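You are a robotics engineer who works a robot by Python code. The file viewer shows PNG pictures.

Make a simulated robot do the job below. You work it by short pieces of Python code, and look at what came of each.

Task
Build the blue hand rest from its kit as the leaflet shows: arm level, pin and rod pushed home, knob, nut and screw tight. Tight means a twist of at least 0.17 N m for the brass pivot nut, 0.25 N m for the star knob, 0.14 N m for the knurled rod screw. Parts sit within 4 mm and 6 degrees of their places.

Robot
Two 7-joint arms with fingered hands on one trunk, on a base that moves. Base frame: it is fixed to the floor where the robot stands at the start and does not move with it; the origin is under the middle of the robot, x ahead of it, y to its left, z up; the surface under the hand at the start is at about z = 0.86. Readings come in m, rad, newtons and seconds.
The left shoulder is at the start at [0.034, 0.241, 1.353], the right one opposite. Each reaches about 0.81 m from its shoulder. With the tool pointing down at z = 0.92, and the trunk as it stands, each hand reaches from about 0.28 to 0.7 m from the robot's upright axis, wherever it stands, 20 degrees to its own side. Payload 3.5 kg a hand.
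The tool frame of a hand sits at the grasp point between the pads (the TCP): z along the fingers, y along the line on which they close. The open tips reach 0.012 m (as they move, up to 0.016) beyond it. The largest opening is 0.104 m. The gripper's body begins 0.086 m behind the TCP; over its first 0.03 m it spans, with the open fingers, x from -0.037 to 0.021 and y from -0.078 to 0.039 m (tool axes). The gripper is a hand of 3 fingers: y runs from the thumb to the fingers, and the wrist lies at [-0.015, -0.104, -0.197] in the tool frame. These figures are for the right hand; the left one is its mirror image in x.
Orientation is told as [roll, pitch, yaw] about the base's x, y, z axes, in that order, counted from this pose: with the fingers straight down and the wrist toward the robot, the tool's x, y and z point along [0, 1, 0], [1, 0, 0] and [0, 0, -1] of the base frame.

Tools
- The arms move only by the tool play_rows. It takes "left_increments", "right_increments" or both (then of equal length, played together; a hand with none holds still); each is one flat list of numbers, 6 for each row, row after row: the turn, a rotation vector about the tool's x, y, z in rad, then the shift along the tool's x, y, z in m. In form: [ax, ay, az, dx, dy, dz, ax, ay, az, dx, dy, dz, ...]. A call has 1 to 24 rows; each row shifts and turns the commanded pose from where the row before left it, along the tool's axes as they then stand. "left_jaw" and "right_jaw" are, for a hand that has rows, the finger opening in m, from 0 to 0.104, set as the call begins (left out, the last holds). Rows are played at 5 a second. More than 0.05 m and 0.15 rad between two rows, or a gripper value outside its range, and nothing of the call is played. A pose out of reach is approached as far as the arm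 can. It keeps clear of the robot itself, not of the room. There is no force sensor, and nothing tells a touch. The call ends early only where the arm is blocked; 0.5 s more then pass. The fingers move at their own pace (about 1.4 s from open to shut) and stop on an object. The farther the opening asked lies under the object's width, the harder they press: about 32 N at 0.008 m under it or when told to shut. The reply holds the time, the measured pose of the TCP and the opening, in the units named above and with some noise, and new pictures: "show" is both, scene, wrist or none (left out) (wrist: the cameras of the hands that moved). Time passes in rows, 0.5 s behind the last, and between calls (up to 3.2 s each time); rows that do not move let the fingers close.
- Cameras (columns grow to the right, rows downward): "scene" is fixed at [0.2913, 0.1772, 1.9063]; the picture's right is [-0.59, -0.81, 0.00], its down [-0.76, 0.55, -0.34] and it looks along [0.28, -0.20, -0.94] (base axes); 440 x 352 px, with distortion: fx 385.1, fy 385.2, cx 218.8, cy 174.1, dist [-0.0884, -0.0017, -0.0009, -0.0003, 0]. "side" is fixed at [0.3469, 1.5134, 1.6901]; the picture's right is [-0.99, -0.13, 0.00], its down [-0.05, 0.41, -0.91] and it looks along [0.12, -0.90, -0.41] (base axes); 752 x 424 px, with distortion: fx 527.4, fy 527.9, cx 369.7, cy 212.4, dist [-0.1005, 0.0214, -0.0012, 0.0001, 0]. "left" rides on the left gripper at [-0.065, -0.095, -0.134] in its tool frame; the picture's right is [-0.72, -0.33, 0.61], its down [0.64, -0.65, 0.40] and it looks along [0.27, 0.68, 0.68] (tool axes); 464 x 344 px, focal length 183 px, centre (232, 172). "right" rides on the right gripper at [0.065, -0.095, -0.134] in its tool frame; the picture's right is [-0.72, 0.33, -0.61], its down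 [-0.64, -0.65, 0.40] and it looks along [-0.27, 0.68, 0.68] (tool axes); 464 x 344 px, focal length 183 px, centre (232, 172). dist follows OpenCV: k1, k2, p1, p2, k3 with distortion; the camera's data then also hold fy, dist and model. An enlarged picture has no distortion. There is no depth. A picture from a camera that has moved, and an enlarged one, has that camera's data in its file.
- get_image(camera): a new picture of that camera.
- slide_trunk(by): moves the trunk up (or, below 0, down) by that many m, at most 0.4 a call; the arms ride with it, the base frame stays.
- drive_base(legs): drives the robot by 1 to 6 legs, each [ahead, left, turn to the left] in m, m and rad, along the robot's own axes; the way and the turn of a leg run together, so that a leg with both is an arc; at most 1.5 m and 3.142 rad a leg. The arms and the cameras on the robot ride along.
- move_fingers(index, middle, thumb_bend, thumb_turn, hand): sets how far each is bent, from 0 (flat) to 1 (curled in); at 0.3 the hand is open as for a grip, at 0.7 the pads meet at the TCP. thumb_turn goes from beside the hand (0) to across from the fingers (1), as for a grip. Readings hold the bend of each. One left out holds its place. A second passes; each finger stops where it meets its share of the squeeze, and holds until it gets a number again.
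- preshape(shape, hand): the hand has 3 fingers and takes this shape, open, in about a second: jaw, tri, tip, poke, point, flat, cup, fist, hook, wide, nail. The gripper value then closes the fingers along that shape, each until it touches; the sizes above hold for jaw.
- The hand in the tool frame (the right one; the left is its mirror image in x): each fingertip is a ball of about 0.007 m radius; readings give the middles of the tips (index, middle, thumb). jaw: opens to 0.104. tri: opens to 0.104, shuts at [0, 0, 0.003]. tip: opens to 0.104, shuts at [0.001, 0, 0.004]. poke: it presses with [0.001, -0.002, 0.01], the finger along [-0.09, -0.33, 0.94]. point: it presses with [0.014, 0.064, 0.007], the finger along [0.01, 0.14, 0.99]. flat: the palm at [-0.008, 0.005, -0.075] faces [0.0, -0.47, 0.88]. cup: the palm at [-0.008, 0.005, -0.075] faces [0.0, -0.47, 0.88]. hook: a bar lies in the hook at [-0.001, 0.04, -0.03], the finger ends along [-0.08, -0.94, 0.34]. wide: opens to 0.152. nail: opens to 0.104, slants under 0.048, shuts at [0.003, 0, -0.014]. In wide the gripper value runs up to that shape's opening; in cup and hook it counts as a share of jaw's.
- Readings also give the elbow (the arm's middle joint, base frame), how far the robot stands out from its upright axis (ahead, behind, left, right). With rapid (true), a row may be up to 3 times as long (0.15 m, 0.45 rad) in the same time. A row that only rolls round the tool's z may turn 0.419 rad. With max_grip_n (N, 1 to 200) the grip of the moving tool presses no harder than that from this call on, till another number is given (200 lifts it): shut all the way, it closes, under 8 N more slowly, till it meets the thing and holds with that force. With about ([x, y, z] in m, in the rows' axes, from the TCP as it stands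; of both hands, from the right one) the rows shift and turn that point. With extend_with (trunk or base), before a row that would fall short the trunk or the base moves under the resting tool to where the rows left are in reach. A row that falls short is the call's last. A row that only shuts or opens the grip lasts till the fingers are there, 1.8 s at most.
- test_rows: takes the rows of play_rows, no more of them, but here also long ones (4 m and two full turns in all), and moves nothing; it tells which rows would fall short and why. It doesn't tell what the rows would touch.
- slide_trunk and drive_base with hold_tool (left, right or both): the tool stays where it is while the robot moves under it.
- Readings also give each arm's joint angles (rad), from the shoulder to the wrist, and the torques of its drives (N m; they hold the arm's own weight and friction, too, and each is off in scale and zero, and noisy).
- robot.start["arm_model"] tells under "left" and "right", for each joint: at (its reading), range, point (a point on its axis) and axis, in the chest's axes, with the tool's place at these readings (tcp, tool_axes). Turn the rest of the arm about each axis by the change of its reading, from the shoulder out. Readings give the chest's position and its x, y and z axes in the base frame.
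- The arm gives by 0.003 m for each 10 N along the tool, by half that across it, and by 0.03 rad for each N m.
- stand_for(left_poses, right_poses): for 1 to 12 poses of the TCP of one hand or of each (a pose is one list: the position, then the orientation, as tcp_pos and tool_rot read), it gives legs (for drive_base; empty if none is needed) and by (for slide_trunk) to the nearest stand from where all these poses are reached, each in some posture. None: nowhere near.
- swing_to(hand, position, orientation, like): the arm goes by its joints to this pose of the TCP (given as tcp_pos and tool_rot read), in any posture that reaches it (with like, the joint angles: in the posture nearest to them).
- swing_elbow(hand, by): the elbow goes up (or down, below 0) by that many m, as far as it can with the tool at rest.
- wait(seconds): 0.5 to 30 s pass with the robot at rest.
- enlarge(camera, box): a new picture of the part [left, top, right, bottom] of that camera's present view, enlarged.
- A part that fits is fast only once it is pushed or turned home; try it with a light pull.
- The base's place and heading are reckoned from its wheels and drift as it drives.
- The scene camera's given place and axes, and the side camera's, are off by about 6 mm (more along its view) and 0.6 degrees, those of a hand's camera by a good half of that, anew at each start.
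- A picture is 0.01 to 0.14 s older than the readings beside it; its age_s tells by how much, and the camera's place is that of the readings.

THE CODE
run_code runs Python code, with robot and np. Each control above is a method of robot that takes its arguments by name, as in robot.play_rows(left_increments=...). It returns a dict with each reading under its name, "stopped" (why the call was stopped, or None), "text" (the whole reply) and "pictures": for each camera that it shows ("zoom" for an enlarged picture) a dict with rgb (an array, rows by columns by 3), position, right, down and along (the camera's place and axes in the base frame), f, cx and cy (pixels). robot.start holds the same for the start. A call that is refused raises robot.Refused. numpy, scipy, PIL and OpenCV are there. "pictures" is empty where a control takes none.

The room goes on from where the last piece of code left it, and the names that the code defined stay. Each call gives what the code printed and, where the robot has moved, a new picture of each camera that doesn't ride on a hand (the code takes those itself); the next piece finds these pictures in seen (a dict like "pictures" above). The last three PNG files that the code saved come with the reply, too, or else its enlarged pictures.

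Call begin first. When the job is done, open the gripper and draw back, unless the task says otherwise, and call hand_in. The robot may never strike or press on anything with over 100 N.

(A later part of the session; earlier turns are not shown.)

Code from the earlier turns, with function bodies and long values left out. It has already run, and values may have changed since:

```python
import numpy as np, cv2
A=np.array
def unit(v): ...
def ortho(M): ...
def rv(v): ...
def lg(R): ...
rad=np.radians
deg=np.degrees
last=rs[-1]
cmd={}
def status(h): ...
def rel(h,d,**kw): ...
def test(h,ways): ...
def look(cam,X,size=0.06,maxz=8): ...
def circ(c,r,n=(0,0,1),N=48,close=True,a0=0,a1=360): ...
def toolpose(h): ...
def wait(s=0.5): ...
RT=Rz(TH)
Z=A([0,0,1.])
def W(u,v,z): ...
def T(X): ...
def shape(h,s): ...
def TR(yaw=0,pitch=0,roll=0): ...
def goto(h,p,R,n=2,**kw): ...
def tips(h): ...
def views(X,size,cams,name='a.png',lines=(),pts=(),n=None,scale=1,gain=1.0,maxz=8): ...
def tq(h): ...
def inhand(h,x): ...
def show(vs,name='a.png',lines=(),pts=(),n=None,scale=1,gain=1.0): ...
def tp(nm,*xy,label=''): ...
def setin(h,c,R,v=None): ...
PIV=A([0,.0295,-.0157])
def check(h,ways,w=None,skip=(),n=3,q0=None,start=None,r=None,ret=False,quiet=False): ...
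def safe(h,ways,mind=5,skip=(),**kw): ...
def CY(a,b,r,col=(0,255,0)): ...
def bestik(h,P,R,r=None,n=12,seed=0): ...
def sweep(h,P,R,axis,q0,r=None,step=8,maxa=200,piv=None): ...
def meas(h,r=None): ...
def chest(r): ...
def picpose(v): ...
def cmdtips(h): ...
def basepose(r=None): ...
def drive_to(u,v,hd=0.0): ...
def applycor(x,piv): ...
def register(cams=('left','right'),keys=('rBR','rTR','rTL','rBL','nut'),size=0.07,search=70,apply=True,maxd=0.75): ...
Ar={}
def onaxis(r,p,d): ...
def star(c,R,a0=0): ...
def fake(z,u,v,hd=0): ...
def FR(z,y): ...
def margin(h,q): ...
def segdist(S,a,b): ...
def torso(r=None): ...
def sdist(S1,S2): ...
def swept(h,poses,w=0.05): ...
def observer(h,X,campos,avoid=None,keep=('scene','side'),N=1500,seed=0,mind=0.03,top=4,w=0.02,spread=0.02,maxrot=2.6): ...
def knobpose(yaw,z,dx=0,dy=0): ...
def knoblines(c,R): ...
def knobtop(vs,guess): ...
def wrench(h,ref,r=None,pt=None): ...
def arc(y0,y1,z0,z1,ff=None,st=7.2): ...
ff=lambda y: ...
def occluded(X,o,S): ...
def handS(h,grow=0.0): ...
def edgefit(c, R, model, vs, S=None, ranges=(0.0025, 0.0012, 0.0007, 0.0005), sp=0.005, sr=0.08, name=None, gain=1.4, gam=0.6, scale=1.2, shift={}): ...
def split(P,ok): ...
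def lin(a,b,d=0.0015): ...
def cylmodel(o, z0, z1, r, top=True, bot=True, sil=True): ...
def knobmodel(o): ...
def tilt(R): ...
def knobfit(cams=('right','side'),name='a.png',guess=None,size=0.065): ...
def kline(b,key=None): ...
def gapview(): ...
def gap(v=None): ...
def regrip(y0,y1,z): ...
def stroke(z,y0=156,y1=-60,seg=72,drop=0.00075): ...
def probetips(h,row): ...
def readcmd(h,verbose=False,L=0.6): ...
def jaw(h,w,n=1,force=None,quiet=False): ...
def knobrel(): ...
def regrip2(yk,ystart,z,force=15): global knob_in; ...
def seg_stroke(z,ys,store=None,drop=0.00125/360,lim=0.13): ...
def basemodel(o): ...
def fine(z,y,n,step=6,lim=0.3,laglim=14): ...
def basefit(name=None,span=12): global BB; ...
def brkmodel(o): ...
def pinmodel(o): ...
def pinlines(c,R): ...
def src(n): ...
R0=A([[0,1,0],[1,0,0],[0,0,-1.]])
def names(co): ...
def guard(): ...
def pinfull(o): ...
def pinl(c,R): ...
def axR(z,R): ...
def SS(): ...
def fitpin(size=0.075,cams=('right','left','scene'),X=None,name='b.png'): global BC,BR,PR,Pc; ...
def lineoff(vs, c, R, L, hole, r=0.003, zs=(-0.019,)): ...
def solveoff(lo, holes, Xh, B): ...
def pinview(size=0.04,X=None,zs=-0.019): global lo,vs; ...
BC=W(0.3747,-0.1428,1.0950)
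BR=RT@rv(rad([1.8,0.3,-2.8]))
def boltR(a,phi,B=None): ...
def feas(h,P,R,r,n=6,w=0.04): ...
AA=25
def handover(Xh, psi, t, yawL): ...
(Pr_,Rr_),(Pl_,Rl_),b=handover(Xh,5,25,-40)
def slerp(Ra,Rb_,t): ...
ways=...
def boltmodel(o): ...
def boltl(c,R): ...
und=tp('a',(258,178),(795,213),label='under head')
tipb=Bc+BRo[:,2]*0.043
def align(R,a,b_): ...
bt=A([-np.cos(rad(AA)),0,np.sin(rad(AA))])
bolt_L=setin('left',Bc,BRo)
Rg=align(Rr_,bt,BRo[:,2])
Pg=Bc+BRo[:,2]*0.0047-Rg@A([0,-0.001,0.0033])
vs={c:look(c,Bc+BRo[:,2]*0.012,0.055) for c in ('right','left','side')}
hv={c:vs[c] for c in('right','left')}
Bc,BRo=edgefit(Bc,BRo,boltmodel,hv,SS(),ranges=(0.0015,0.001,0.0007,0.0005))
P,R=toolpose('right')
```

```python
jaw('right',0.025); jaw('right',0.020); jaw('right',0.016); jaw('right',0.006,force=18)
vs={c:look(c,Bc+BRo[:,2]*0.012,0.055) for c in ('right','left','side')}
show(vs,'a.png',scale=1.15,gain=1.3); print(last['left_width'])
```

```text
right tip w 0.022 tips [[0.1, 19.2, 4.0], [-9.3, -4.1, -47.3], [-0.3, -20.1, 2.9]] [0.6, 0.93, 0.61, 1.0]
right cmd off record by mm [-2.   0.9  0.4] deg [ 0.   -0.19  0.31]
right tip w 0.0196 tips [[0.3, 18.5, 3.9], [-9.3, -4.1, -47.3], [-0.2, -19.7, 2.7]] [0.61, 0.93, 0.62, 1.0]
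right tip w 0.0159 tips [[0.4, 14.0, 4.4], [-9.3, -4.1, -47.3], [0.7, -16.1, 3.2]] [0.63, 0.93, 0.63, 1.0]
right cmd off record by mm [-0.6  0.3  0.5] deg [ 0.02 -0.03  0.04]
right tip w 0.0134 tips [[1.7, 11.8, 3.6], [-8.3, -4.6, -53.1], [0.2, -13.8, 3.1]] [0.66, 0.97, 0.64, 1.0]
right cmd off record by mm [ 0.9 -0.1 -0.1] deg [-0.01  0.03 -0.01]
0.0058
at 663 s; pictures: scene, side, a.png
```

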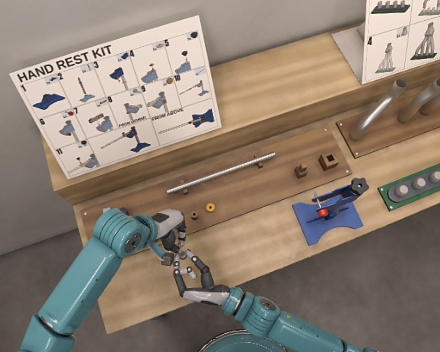

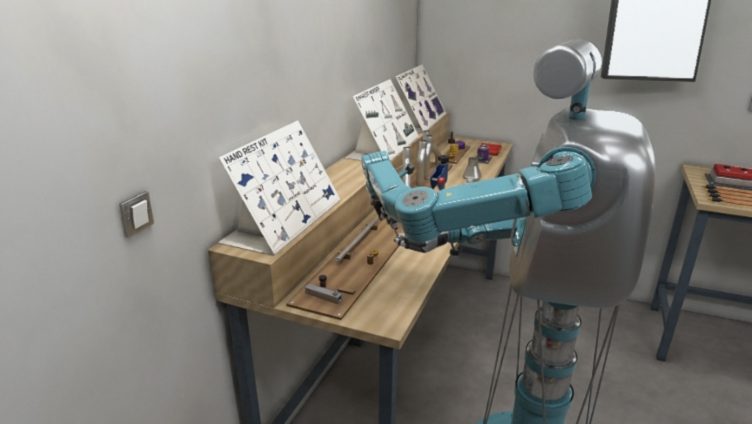

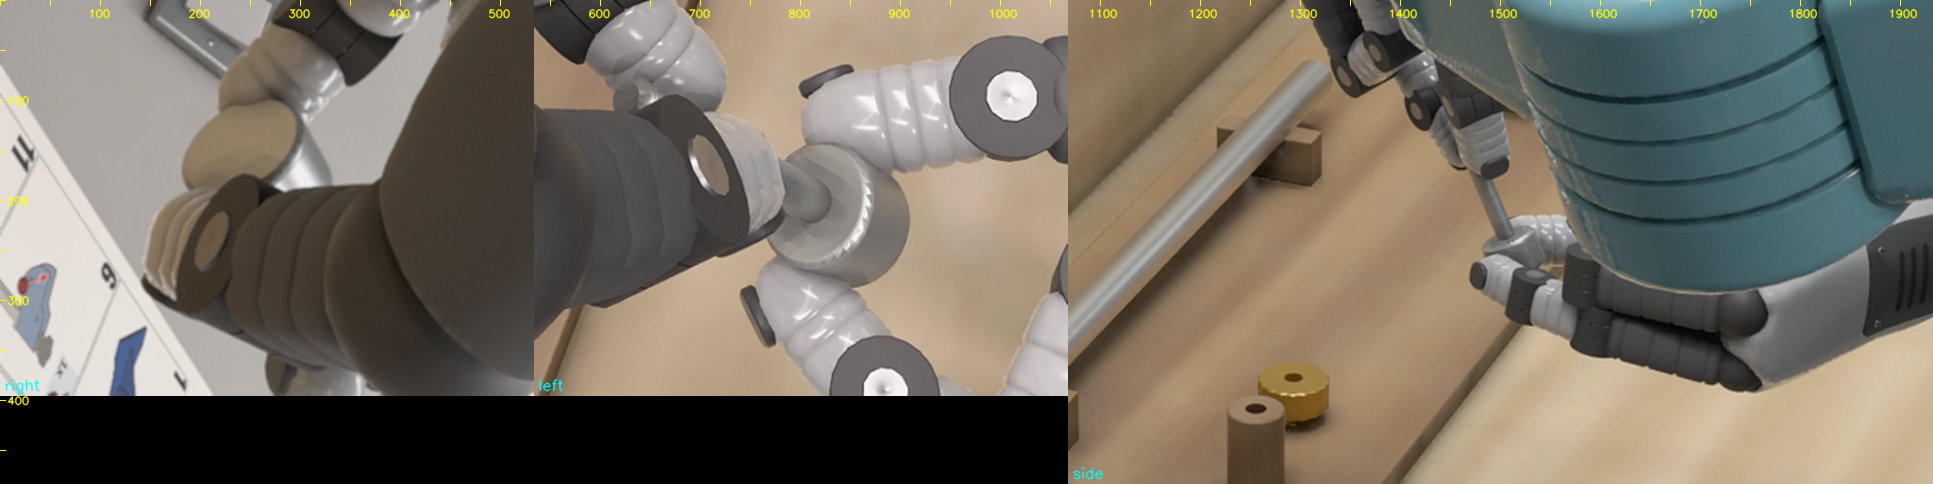

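```python
jaw('left',0.012); wait(1.0)
v1={'l1':look('left',Bc+BRo[:,2]*0.02,0.06)}
print(last['right_width'],last['right_fingertips'])
jaw('left',0.03)
rel('left',BRo[:,2]*0.03,step=0.01)
v1.update({c:look(c,Bc+BRo[:,2]*0.022,0.06) for c in ('left','side')})
show(v1,'a.png',scale=1.15,gain=1.3); print(last['right_width'],last['right_fingertips'])
```

```text
left tip w 0.0107 tips [[-1.6, 11.7, 4.2], [9.3, -4.0, -50.8], [0.3, -13.9, 3.5]] [0.65, 0.96, 0.66, 1.0]
0.0136 [[0.0017, 0.0118, 0.0036], [-0.0078, -0.0029, -0.0587], [0.0007, -0.014, 0.0021]]
left tip w 0.0283 tips [[0.2, 22.2, 4.5], [7.1, -3.7, -48.2], [-0.2, -22.3, 3.2]] [0.58, 0.93, 0.59, 1.0]
left t 666.8 p [0.4755 0.1524 1.0646] rpy [-18.3  17.6 -57.6] err mm [-0.5 -0.6  1.3] deg [0.16 0.13 0.25] w 0.0283 q [ 1.36  0.31 -1.25  1.29  1.46 -1.32  0.3 ]
0.0135 [[0.0017, 0.0118, 0.0036], [-0.0078, -0.0029, -0.0587], [0.0007, -0.014, 0.0021]]
at 667 s; pictures: scene, side, a.png
```

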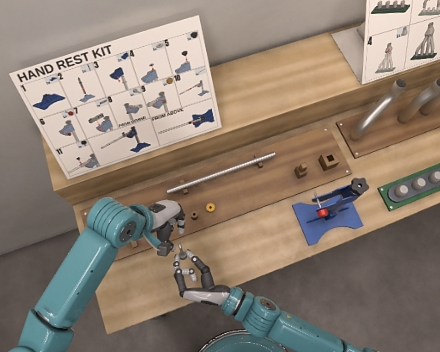

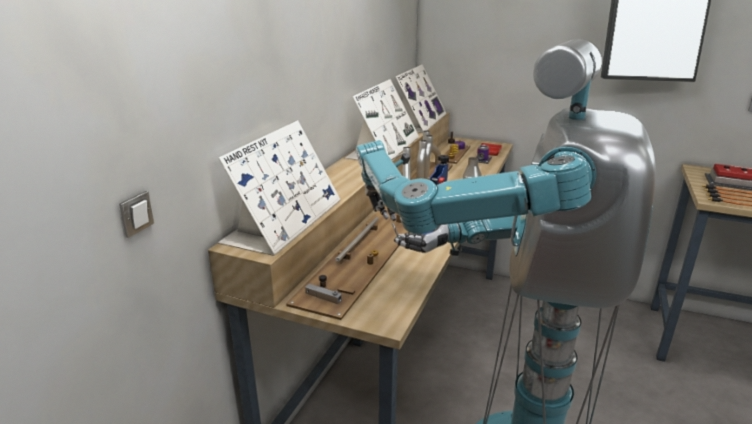

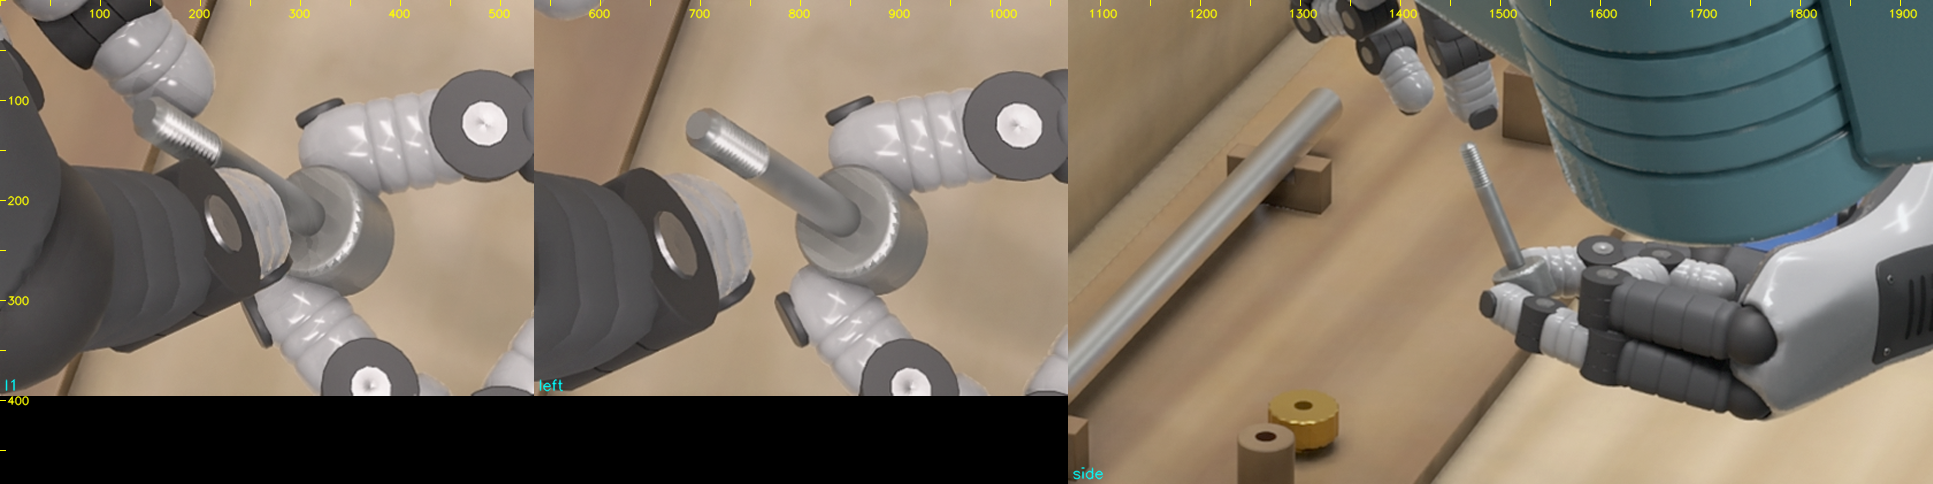

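```python
vs={c:look(c,Bc+BRo[:,2]*0.025,0.065) for c in ('right','left','side')}
Bc,BRo=edgefit(Bc,BRo,boltmodel,vs,handS('left'),name='b.png',ranges=(0.003,0.002,0.0012,0.0007,0.0005),scale=1.15)
bolt_R=setin('right',Bc,BRo); print((bolt_R[0]*1000).round(1),bolt_R[1][:,2].round(3),'pinch',((bolt_R[0]+bolt_R[1][:,2]*0.0047)*1000).round(1))
Ri=boltR(AA,0)
wl=[(cmd['left'][0]+RT@A([0.0,0.10,0.05]),slerp(cmd['left'][1],TR(0),0.6))]
print(test('left',wl)); check('left',wl)
Pq,Rq=cmd['right']
ways=[(W(0.36,0.17,1.08),slerp(Rq,Ri,0.15)),(W(0.35,0.10,1.20),slerp(Rq,Ri,0.5)),(W(0.32,0.05,1.27),Ri)]
print(deg(np.linalg.norm(lg(Ri@Rq.T))),test('right',ways)); check('right',ways)
```

```text
[ 3.7  0.  -0.6] [-0.911 -0.034  0.412] pinch [-0.6 -0.1  1.3]
every row is in reach
left fingertips at the last pose, as now bent (base frame): [[0.523, 0.237, 1.106], [0.514, 0.257, 1.161], [0.485, 0.26, 1.114]]
clear [(63, ('arm', 'other arm'), '1/6'), (179, ('fingers', 'pinholder'), '1/6'), (185, ('palm', 'leaflet'), '1/6')] ik err 0.0 q [ 1.43  0.67 -1.27  1.8   1.16 -1.37  0.85]
131.76241232391638 every row is in reach
right fingertips at the last pose, as now bent (base frame): [[0.325, -0.032, 1.258], [0.324, -0.096, 1.271], [0.325, -0.035, 1.284]]
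clear [(-5, ('cam', 'pinhead'), '11/24'), (4, ('cam', 'nose'), '12/24'), (27, ('cam', 'brk'), '13/24')] ik err 0.0 q [ 1.24  0.99 -0.81  1.59 -0.82  1.74 -1.18]
at 667 s; pictures: scene, side, b.png
```

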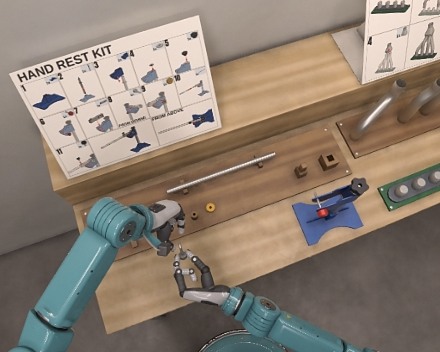

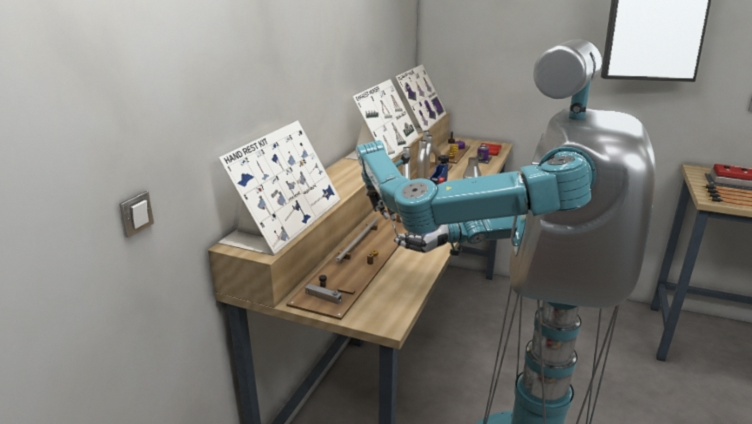

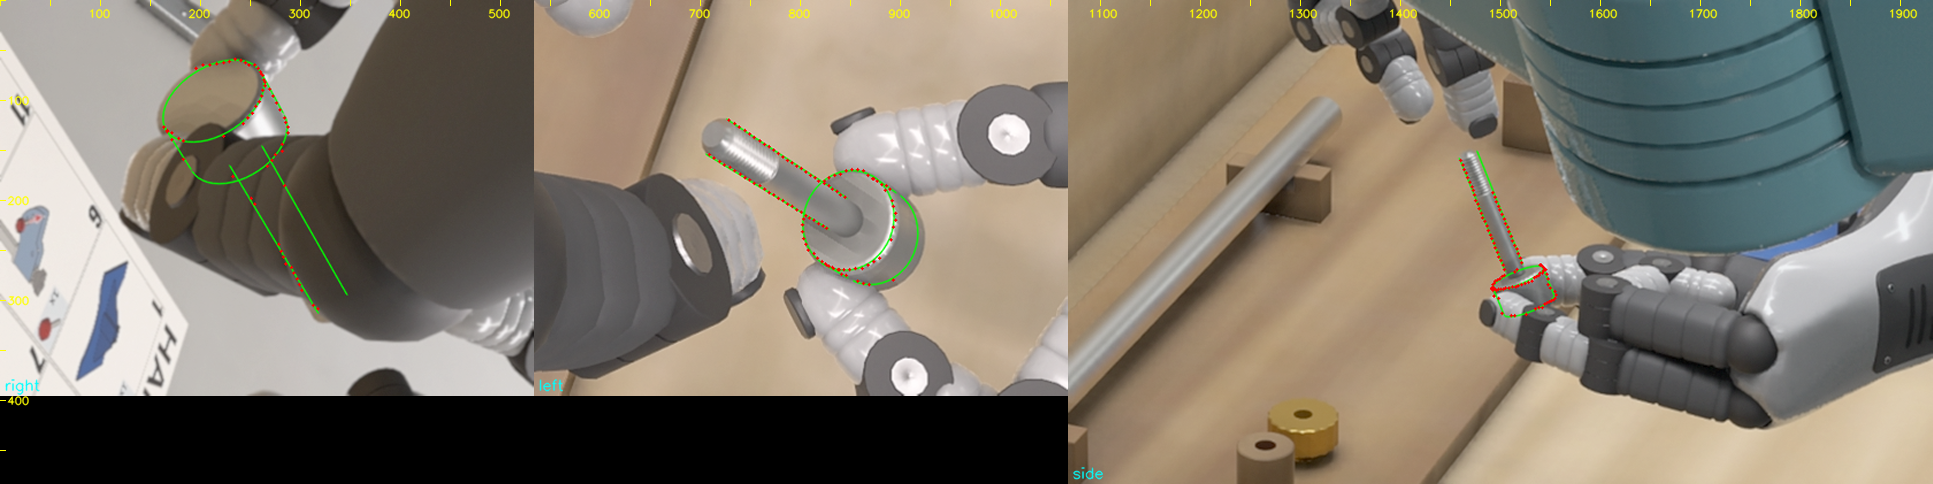

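```python
safe('left',[(W(0.43,0.38,1.10),slerp(cmd['left'][1],TR(0),0.5)),(W(0.42,0.52,1.08),TR(10))],mind=20)
ways=[(W(0.39,0.25,1.12),slerp(Rq,Ri,0.08)),(W(0.39,0.22,1.25),slerp(Rq,Ri,0.35)),(W(0.33,0.10,1.28),Ri)]
safe('right',ways,mind=30,step=0.02,ang=0.08)
print(last['right_width'],last['right_fingertips'])
Bc,BRo=inhand('right',bolt_R)
vs=views(Bc+BRo[:,2]*0.025,0.07,['right','scene','side'],scale=1.15,lines=boltl(Bc,BRo),gain=1.2)
```

```text
clear [(62, ('arm', 'other arm'), '1/14'), (176, ('fingers', 'pinholder'), '1/14'), (183, ('palm', 'leaflet'), '1/14')] ik err 0.0 q [ 1.31  1.01 -1.29  2.01  0.83 -1.38  1.17]
left t 669.5 p [0.539  0.3944 1.0814] rpy [ 0.3  0.1 -4.8] err mm [-1.8  1.4  1.4] deg [0.35 0.08 0.31] w 0.0283 q [ 1.32  1.01 -1.3   2.02  0.83 -1.39  1.18]
clear [(78, ('cam', 'table'), '1/27'), (104, ('cam', 'nose'), '12/27'), (105, ('cam', 'pinhead'), '12/27')] ik err 0.0 q [ 1.84  0.99 -1.64  1.61 -0.52  1.43 -1.36]
right t 677.2 p [0.3436 0.0088 1.2794] rpy [162.5  88.4  79.8] err mm [-1.  -2.  -0.6] deg [-0.19 -0.07  0.18] w 0.0135 q [ 1.82  1.   -1.61  1.6  -0.54  1.44 -1.35]
0.0135 [[0.0017, 0.0118, 0.0036], [-0.0078, -0.0029, -0.0587], [0.0011, -0.0134, 0.0019]]
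at 677 s; pictures: scene, side, a.png
```

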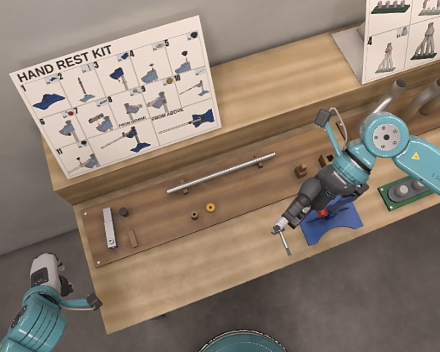

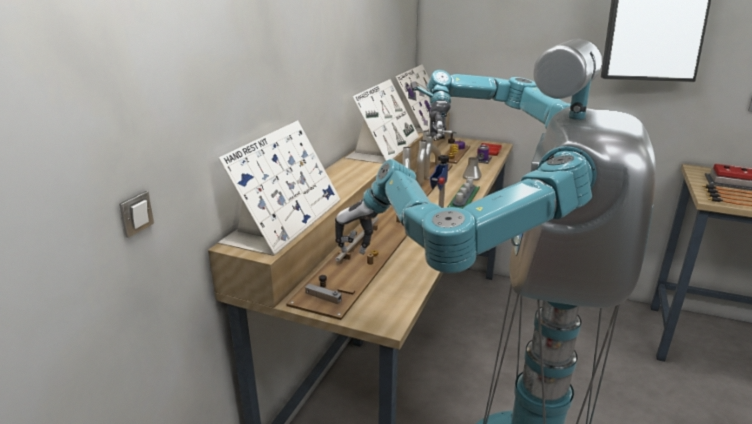

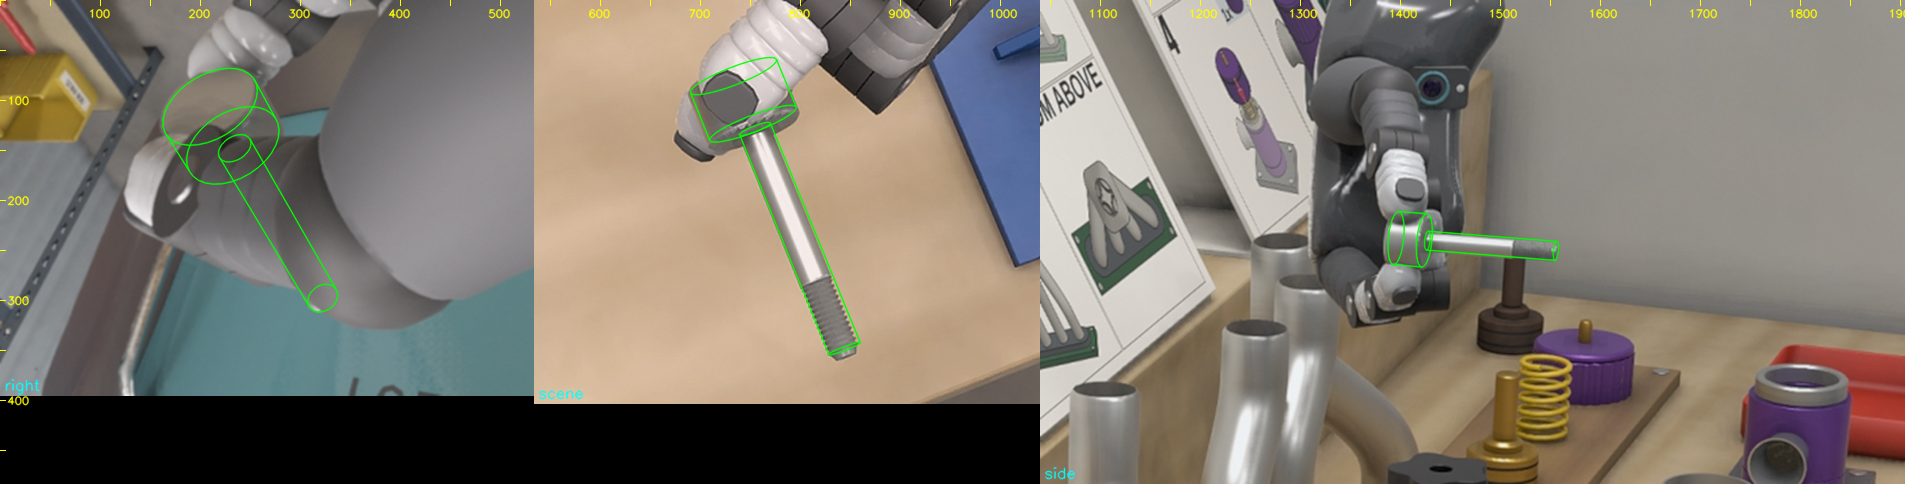

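```python
drive_to(-0.022,-0.065,0)
shape('left','jaw'); jaw('left',0.045)
ob=register()
status('left'); status('right')
Ac=(Ar['p0l']+Ar['p0r']+Ar['p1l']+Ar['p1r'])/4
ad=unit((Ar['p1l']+Ar['p1r']-Ar['p0l']-Ar['p0r'])*[1,1,0]); print(T(Ac),T(ad))
vs=views(Ac,0.11,['left','scene','side'],scale=1.15,lines=[A([Ar[k] for k in('p0l','p0r','p1r','p1l','p0l')])],gain=1.2)
```

```text
left cmd re-synced by mm [-1.7  2.6  2.2] deg [0. 0. 0.] from reading mm [0.3 0.4 0.4]
right cmd re-synced by mm [-2.7  1.1 -0.9] deg [0. 0. 0.] from reading mm [0.1 0.8 0. ]
base at [-0.018 -0.065  0.   ] 0.4
left jaw w 0.0456 tips [[-6.3, 30.5, 4.1], [10.3, 29.5, 3.2], [-0.3, -30.2, 2.8]] [0.52, 0.52, 0.53, 1.0]
register mm [ 0.3 -0.6] deg -0.01 [('left', 'rBL', np.float64(0.0)), ('left', 'nut', np.float64(0.1)), ('right', 'nut', np.float64(0.1))]
left t 682.5 p [0.519  0.0808 1.081 ] rpy [ 0.5  0.2 -4.9] err mm [-1.  -0.7 -1.2] deg [ 0.53  0.13 -0.04] w 0.0456 q [ 1.32  1.01 -1.3   2.02  0.83 -1.39  1.18]
right t 682.5 p [ 0.3237 -0.3039  1.2785] rpy [163.8  88.4  80.9] err mm [-0.7 -0.9 -0.6] deg [-0.18 -0.04 -0.22] w 0.0139 q [ 1.82  1.   -1.61  1.61 -0.54  1.44 -1.35]
[0.551  0.4404 0.8817] [-0.9925  0.122   0.    ]
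at 682 s; pictures: scene, side, a.png
```

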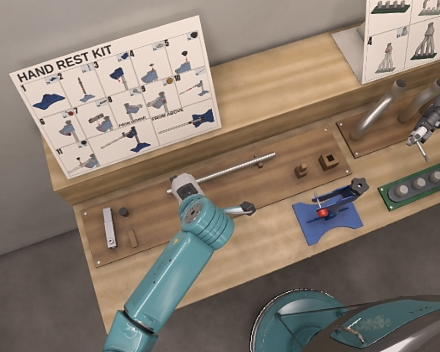

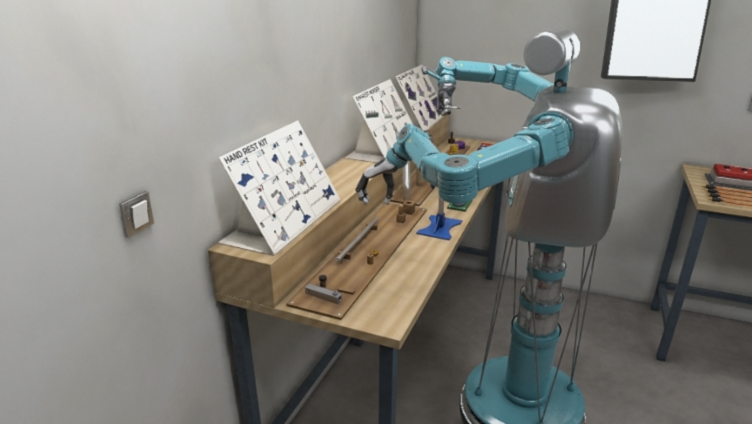

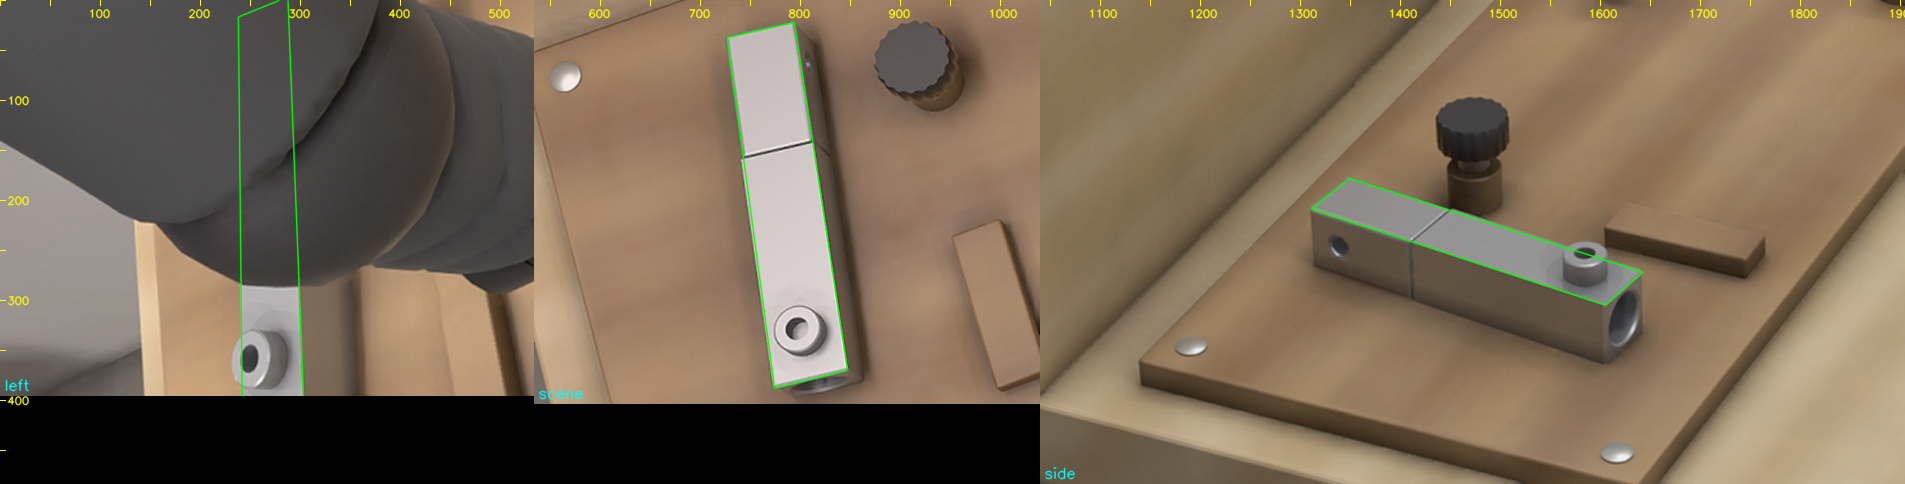

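```python
# arm part frame: origin at cross hole centre, y toward the mouth, z up, x = y x z
AR=np.stack([np.cross(ad,Z),ad,Z],1); AC=(Ar['p0l']+Ar['p0r'])/2+ad*0.010; AC[2]=0.871
LEAN=18
gR=rv([-rad(LEAN),0,0])@R0           # tool in arm frame
print('tool z in arm frame',gR[:,2].round(2))
gP=A([0,0.080,0.003])-gR@A([0,0,0.003])
Pg,Rg=AC+AR@gP,AR@gR
Pf,Rf=BC+BR@(PIV+gP),BR@gR
q=A(last['left_joint angles'])
print('final',feas('left',Pf,Rf,None))
ways=[(W(0.48,0.36,1.02),slerp(cmd['left'][1],Rg,0.6)),(Pg+Z*0.06,Rg)]
print(test('left',ways+[(Pg,Rg)])); check('left',ways+[(Pg,Rg)],skip=('armp',),n=5,w=0.04)
safe('left',ways,mind=10,step=0.025)
def arml(c,R,hole=True):
    L=[c+A([(-.011,-.010,.011),(.011,-.010,.011),(.011,.101,.011),(-.011,.101,.011),(-.011,-.010,.011)])@R.T]
    for s in(-1,1): L.append(c+A([(s*.011,-.010,.011),(s*.011,-.010,-.011),(s*.011,.101,-.011),(s*.011,.101,.011)])@R.T)
    if hole: L.append(circ(c-R[:,0]*0.011,0.0034,R[:,0],20))
    L.append(circ(c+R@A([0,0.087,0.019]),0.007,R[:,2],24)); L.append(circ(c+R@A([0,0.101,0]),0.0075,R[:,1],24))
    return L
vs=views(AC+ad*0.045,0.11,['left','scene','side'],scale=1.15,lines=arml(AC,AR),gain=1.2)
```

```text
tool z in arm frame [ 0.   -0.31 -0.95]
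final (0.18, [0.8, 0.34, -0.88, 2.28, 0.46, -1.82, 1.22], (76, 'palm', 'nose'))
every row is in reach
left fingertips at the last pose, as now bent (base frame): [[0.634, 0.322, 0.876], [0.619, 0.328, 0.871], [0.606, 0.268, 0.875]]
clear [(3, ('fingers', 'mat'), '18/18'), (12, ('fingers', 'blk2'), '18/18'), (12, ('fingers', 'table'), '18/18'), (46, ('fingers', 'screw'), '18/18'), (142, ('fingers', 'shelf'), '9/18')] ik err 0.0 q [ 0.92  0.91 -1.31  1.23  0.48 -1.13  2.22]
clear [(37, ('fingers', 'armp'), '15/15'), (60, ('fingers', 'screw'), '15/15'), (61, ('fingers', 'blk2'), '15/15')] ik err 0.0 q [ 1.    1.01 -1.27  1.4   0.54 -1.26  2.17]
left t 685.8 p [0.6147 0.2962 0.9346] rpy [-17.6  -0.6  67.8] err mm [ 1.2  0.8 -2.3] deg [ 0.69  0.16 -0.1 ] w 0.045 q [ 0.98  0.99 -1.25  1.38  0.52 -1.26  2.15]
at 686 s; pictures: scene, side, a.png
```

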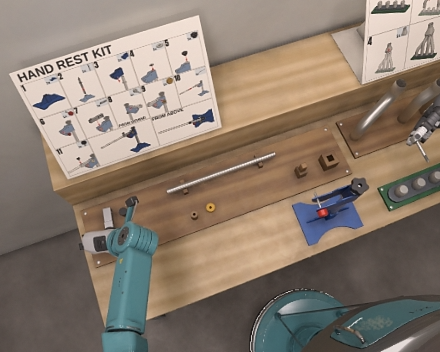

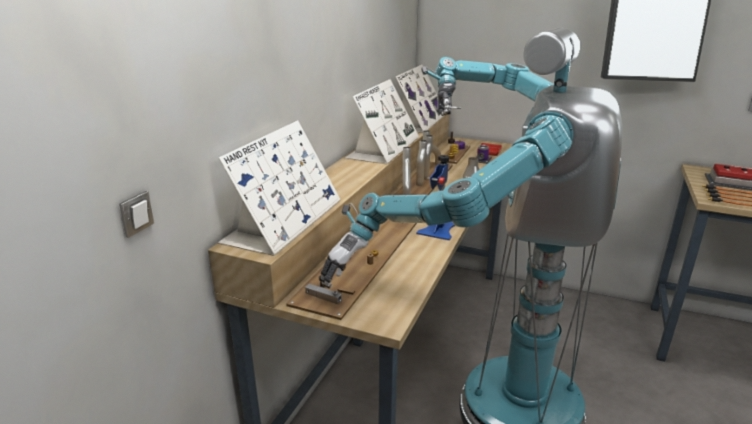

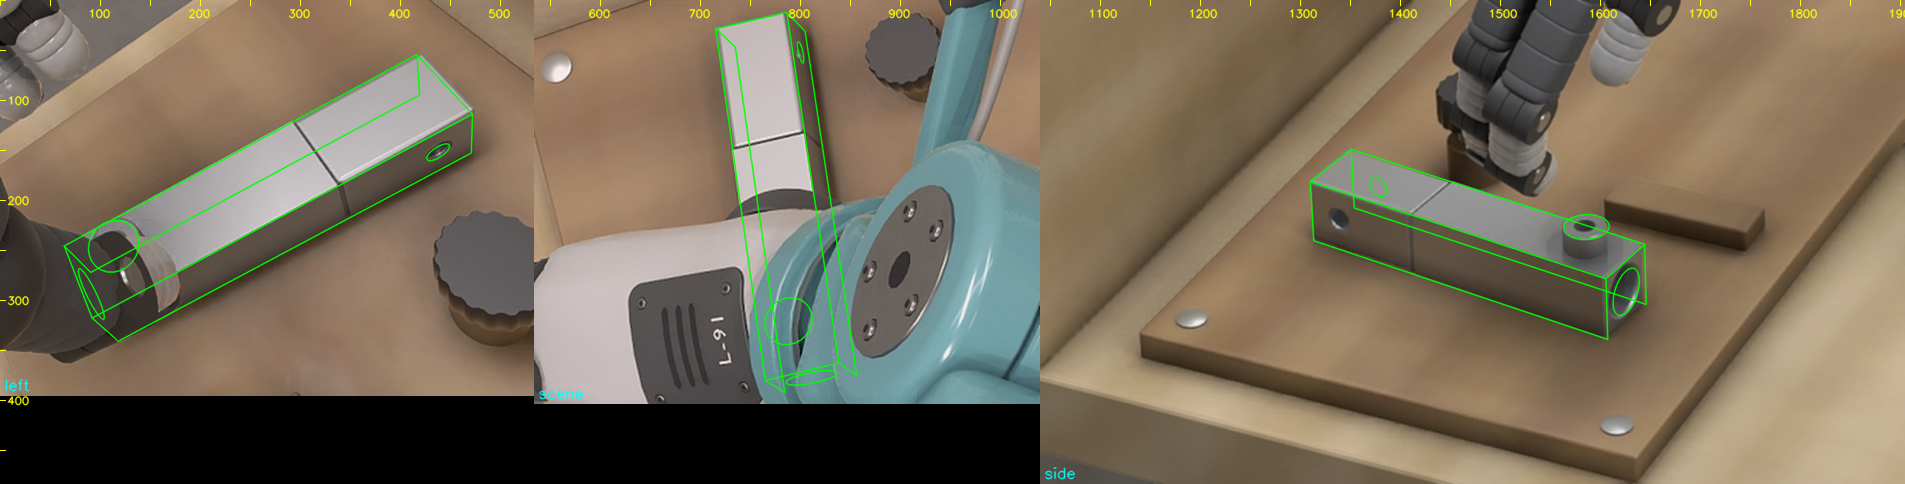

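```python
vs=views(AC+ad*0.008,0.045,['left','side'],scale=1.6,gain=1.4)
show(vs,'b.png',scale=1.6,gain=1.4,lines=arml(AC,AR)+[circ(AC+AR[:,0]*0.011,0.0034,AR[:,0],20)])
jaw('left',0.038,force=30)
goto('left',Pg,Rg,step=0.012)
v2={c:look(c,AC+ad*0.075,0.07) for c in('left','side')}; show(v2,'c.png',scale=1.5,gain=1.3,lines=arml(AC,AR))
```

```text
left jaw w 0.0354 tips [[-6.2, 25.0, 4.1], [11.4, 26.0, 3.8], [-0.6, -26.5, 4.0]] [0.56, 0.55, 0.57, 1.0]
left cmd off record by mm [-0.4  0.4  1.3] deg [ 0.55  0.24 -0.08]
left at [0.5163 0.4442 0.877 ] off mm [ 0.7 -0.5  0.2] deg [-0.09  0.11 -0.13] q [ 0.92  0.91 -1.3   1.22  0.48 -1.13  2.21]
at 688 s; pictures: scene, side, a.png, b.png, c.png
```

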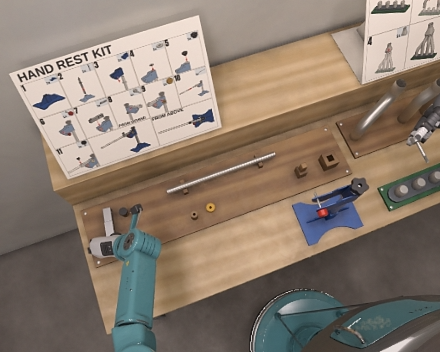

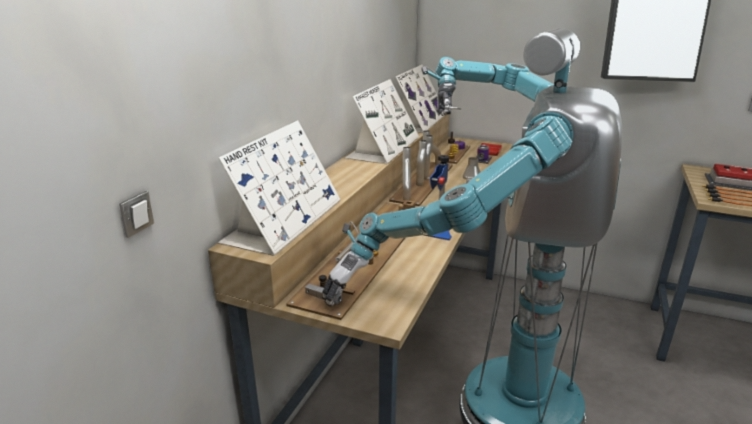

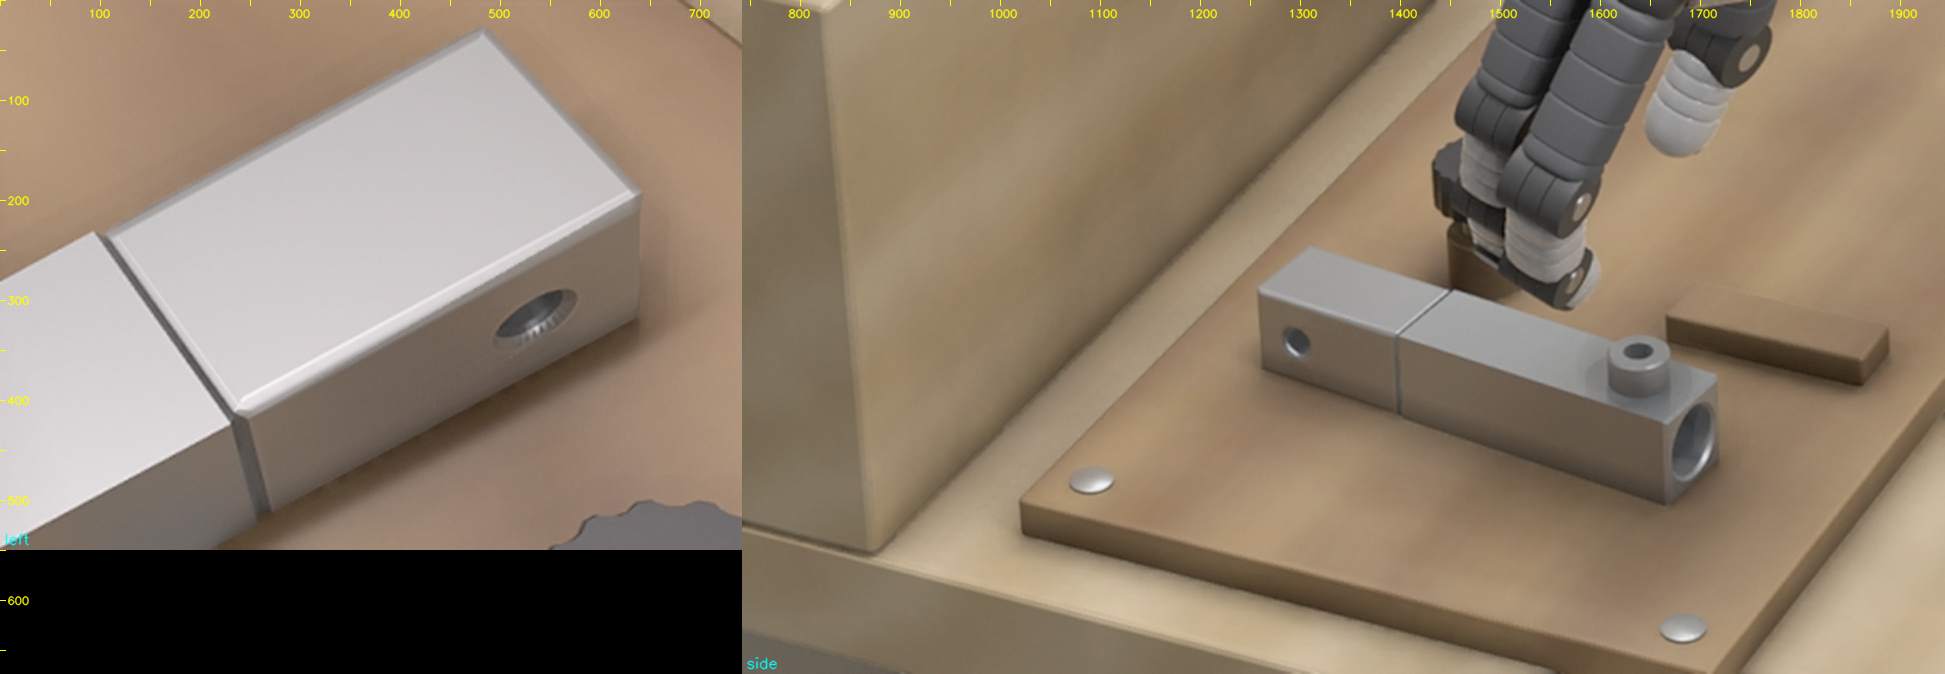

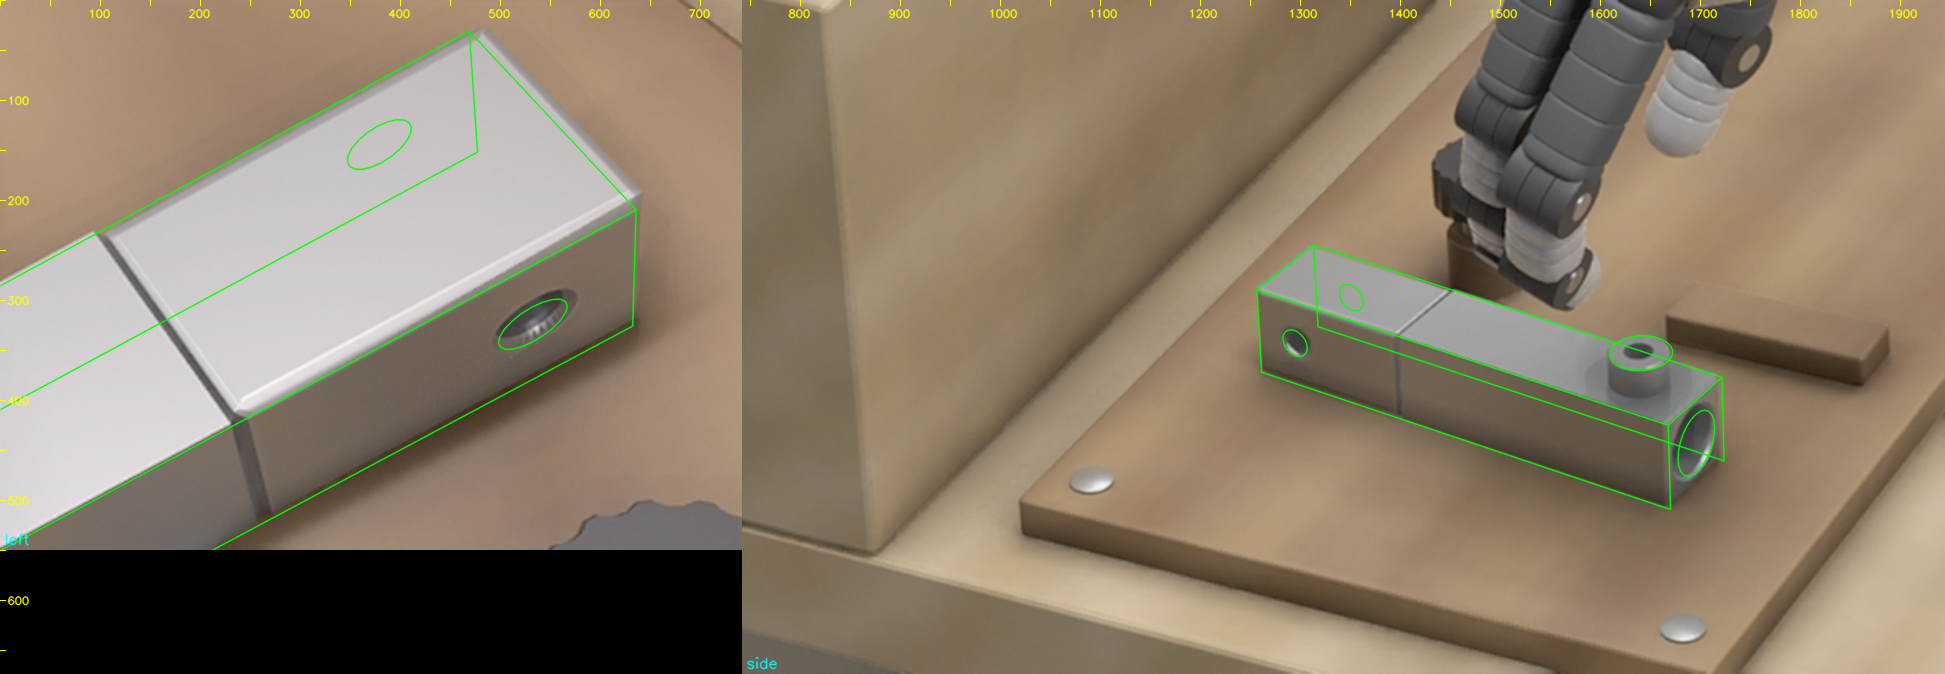

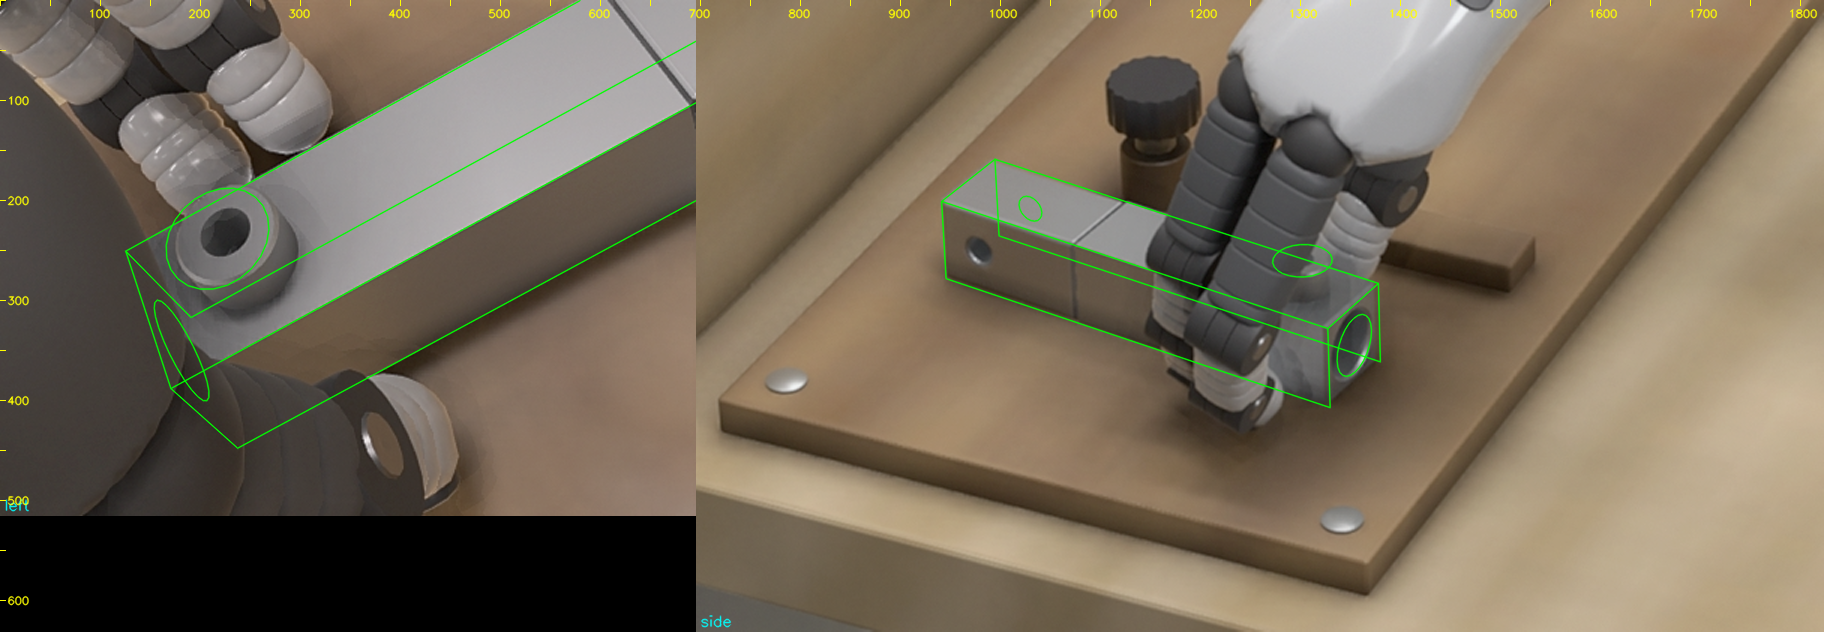

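```python
AC=AC-ad*0.0005
for w in (0.029,0.024,0.019,0.008): jaw('left',w,force=30)
def armmodel(o):
    h=0.011; y0,y1=-0.0102,0.0998; L=[]
    sx=np.sign(o[0]) if abs(o[0])>h else 0; top=o[2]>h
    for s in(-1,1):
        L.append(lin((s*h,0.032,h),(s*h,0.075,h),0.003)); L.append(lin((s*(h-.0003),y0+.001,h-.0003),(s*(h-.0003),0.028,h-.0003),0.003))
    L.append(lin((-h+.001,y0+.0003,h-.0003),(h-.001,y0+.0003,h-.0003),0.002))
    if sx:
        L.append(lin((sx*h,0.0,-h),(sx*h,0.07,-h),0.003)); L.append(lin((sx*(h-.0003),y0+.0003,-h+.001),(sx*(h-.0003),y0+.0003,h-.001),0.002))
        L.append(circ((sx*h,0,0),0.0041,(1,0,0),16))
    L.append(circ((0,0.0862,0.0185),0.003,(0,0,1),16))
    return L
def armfit(c,R,cams=('left',),name='b.png',size=0.085,y=0.04,S=None,**kw):
    vs={k:look(k,c+R@A([0,y,0.003]),size) for k in cams}; vs={k:v for k,v in vs.items() if v}
    return edgefit(c,R,armmodel,vs,handS('left') if S is None else S,name=name,**kw)
AC,AR=armfit(AC,AR,('left','side'),name='a.png',ranges=(0.0015,0.001,0.0006),sp=0.001,sr=0.01,scale=1.5)
arm_in=setin('left',AC,AR); print(T(AC).round(4),deg(T(lg(AR@RT.T))).round(1))
ref=last
rel('left',Z*0.02,step=0.005); wait(1.0)
print(wrench('left',ref),last['left_fingertips'])
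c,R=inhand('left',arm_in)
vs=views(c+R@A([0,0.04,0]),0.085,['left','side'],name='b.png',scale=1.5,lines=arml(c,R),gain=1.3)
```

```text
left jaw w 0.0286 tips [[-6.1, 22.4, 3.3], [11.3, 22.3, 4.2], [0.0, -25.4, 2.4]] [0.58, 0.58, 0.58, 1.0]
left jaw w 0.0216 tips [[-5.9, 17.5, 2.9], [10.4, 17.5, 4.4], [-0.1, -15.6, 1.0]] [0.63, 0.62, 0.62, 1.0]
left jaw w 0.0229 tips [[-5.7, 15.3, 2.9], [11.5, 17.5, 2.8], [-1.1, -14.7, 2.1]] [0.64, 0.63, 0.61, 1.0]
left jaw w 0.0184 tips [[-4.9, 15.9, 3.0], [9.8, 17.8, 3.3], [0.5, -14.0, 1.6]] [0.64, 0.63, 0.63, 1.0]
left cmd off record by mm [ 0.7 -0.  -0.1] deg [-0.09  0.04  0.  ]
[0.5963 0.4345 0.8712] [-0.4  0.6 82.3]
left t 693.1 p [0.6139 0.296  0.8973] rpy [-17.7   0.1  67.8] err mm [-0.2  0.8  0.6] deg [ 0.14  0.23 -0.16] w 0.018 q [ 0.94  0.94 -1.28  1.28  0.5  -1.18  2.18]
(array([2.5975, 0.6525, 2.305 ]), array([0.0333, 0.2064, 0.1125])) [[-0.0048, 0.016, 0.0034], [0.0098, 0.0178, 0.0033], [0.0005, -0.014, 0.0016]]
at 694 s; pictures: scene, side, a.png, b.png
```

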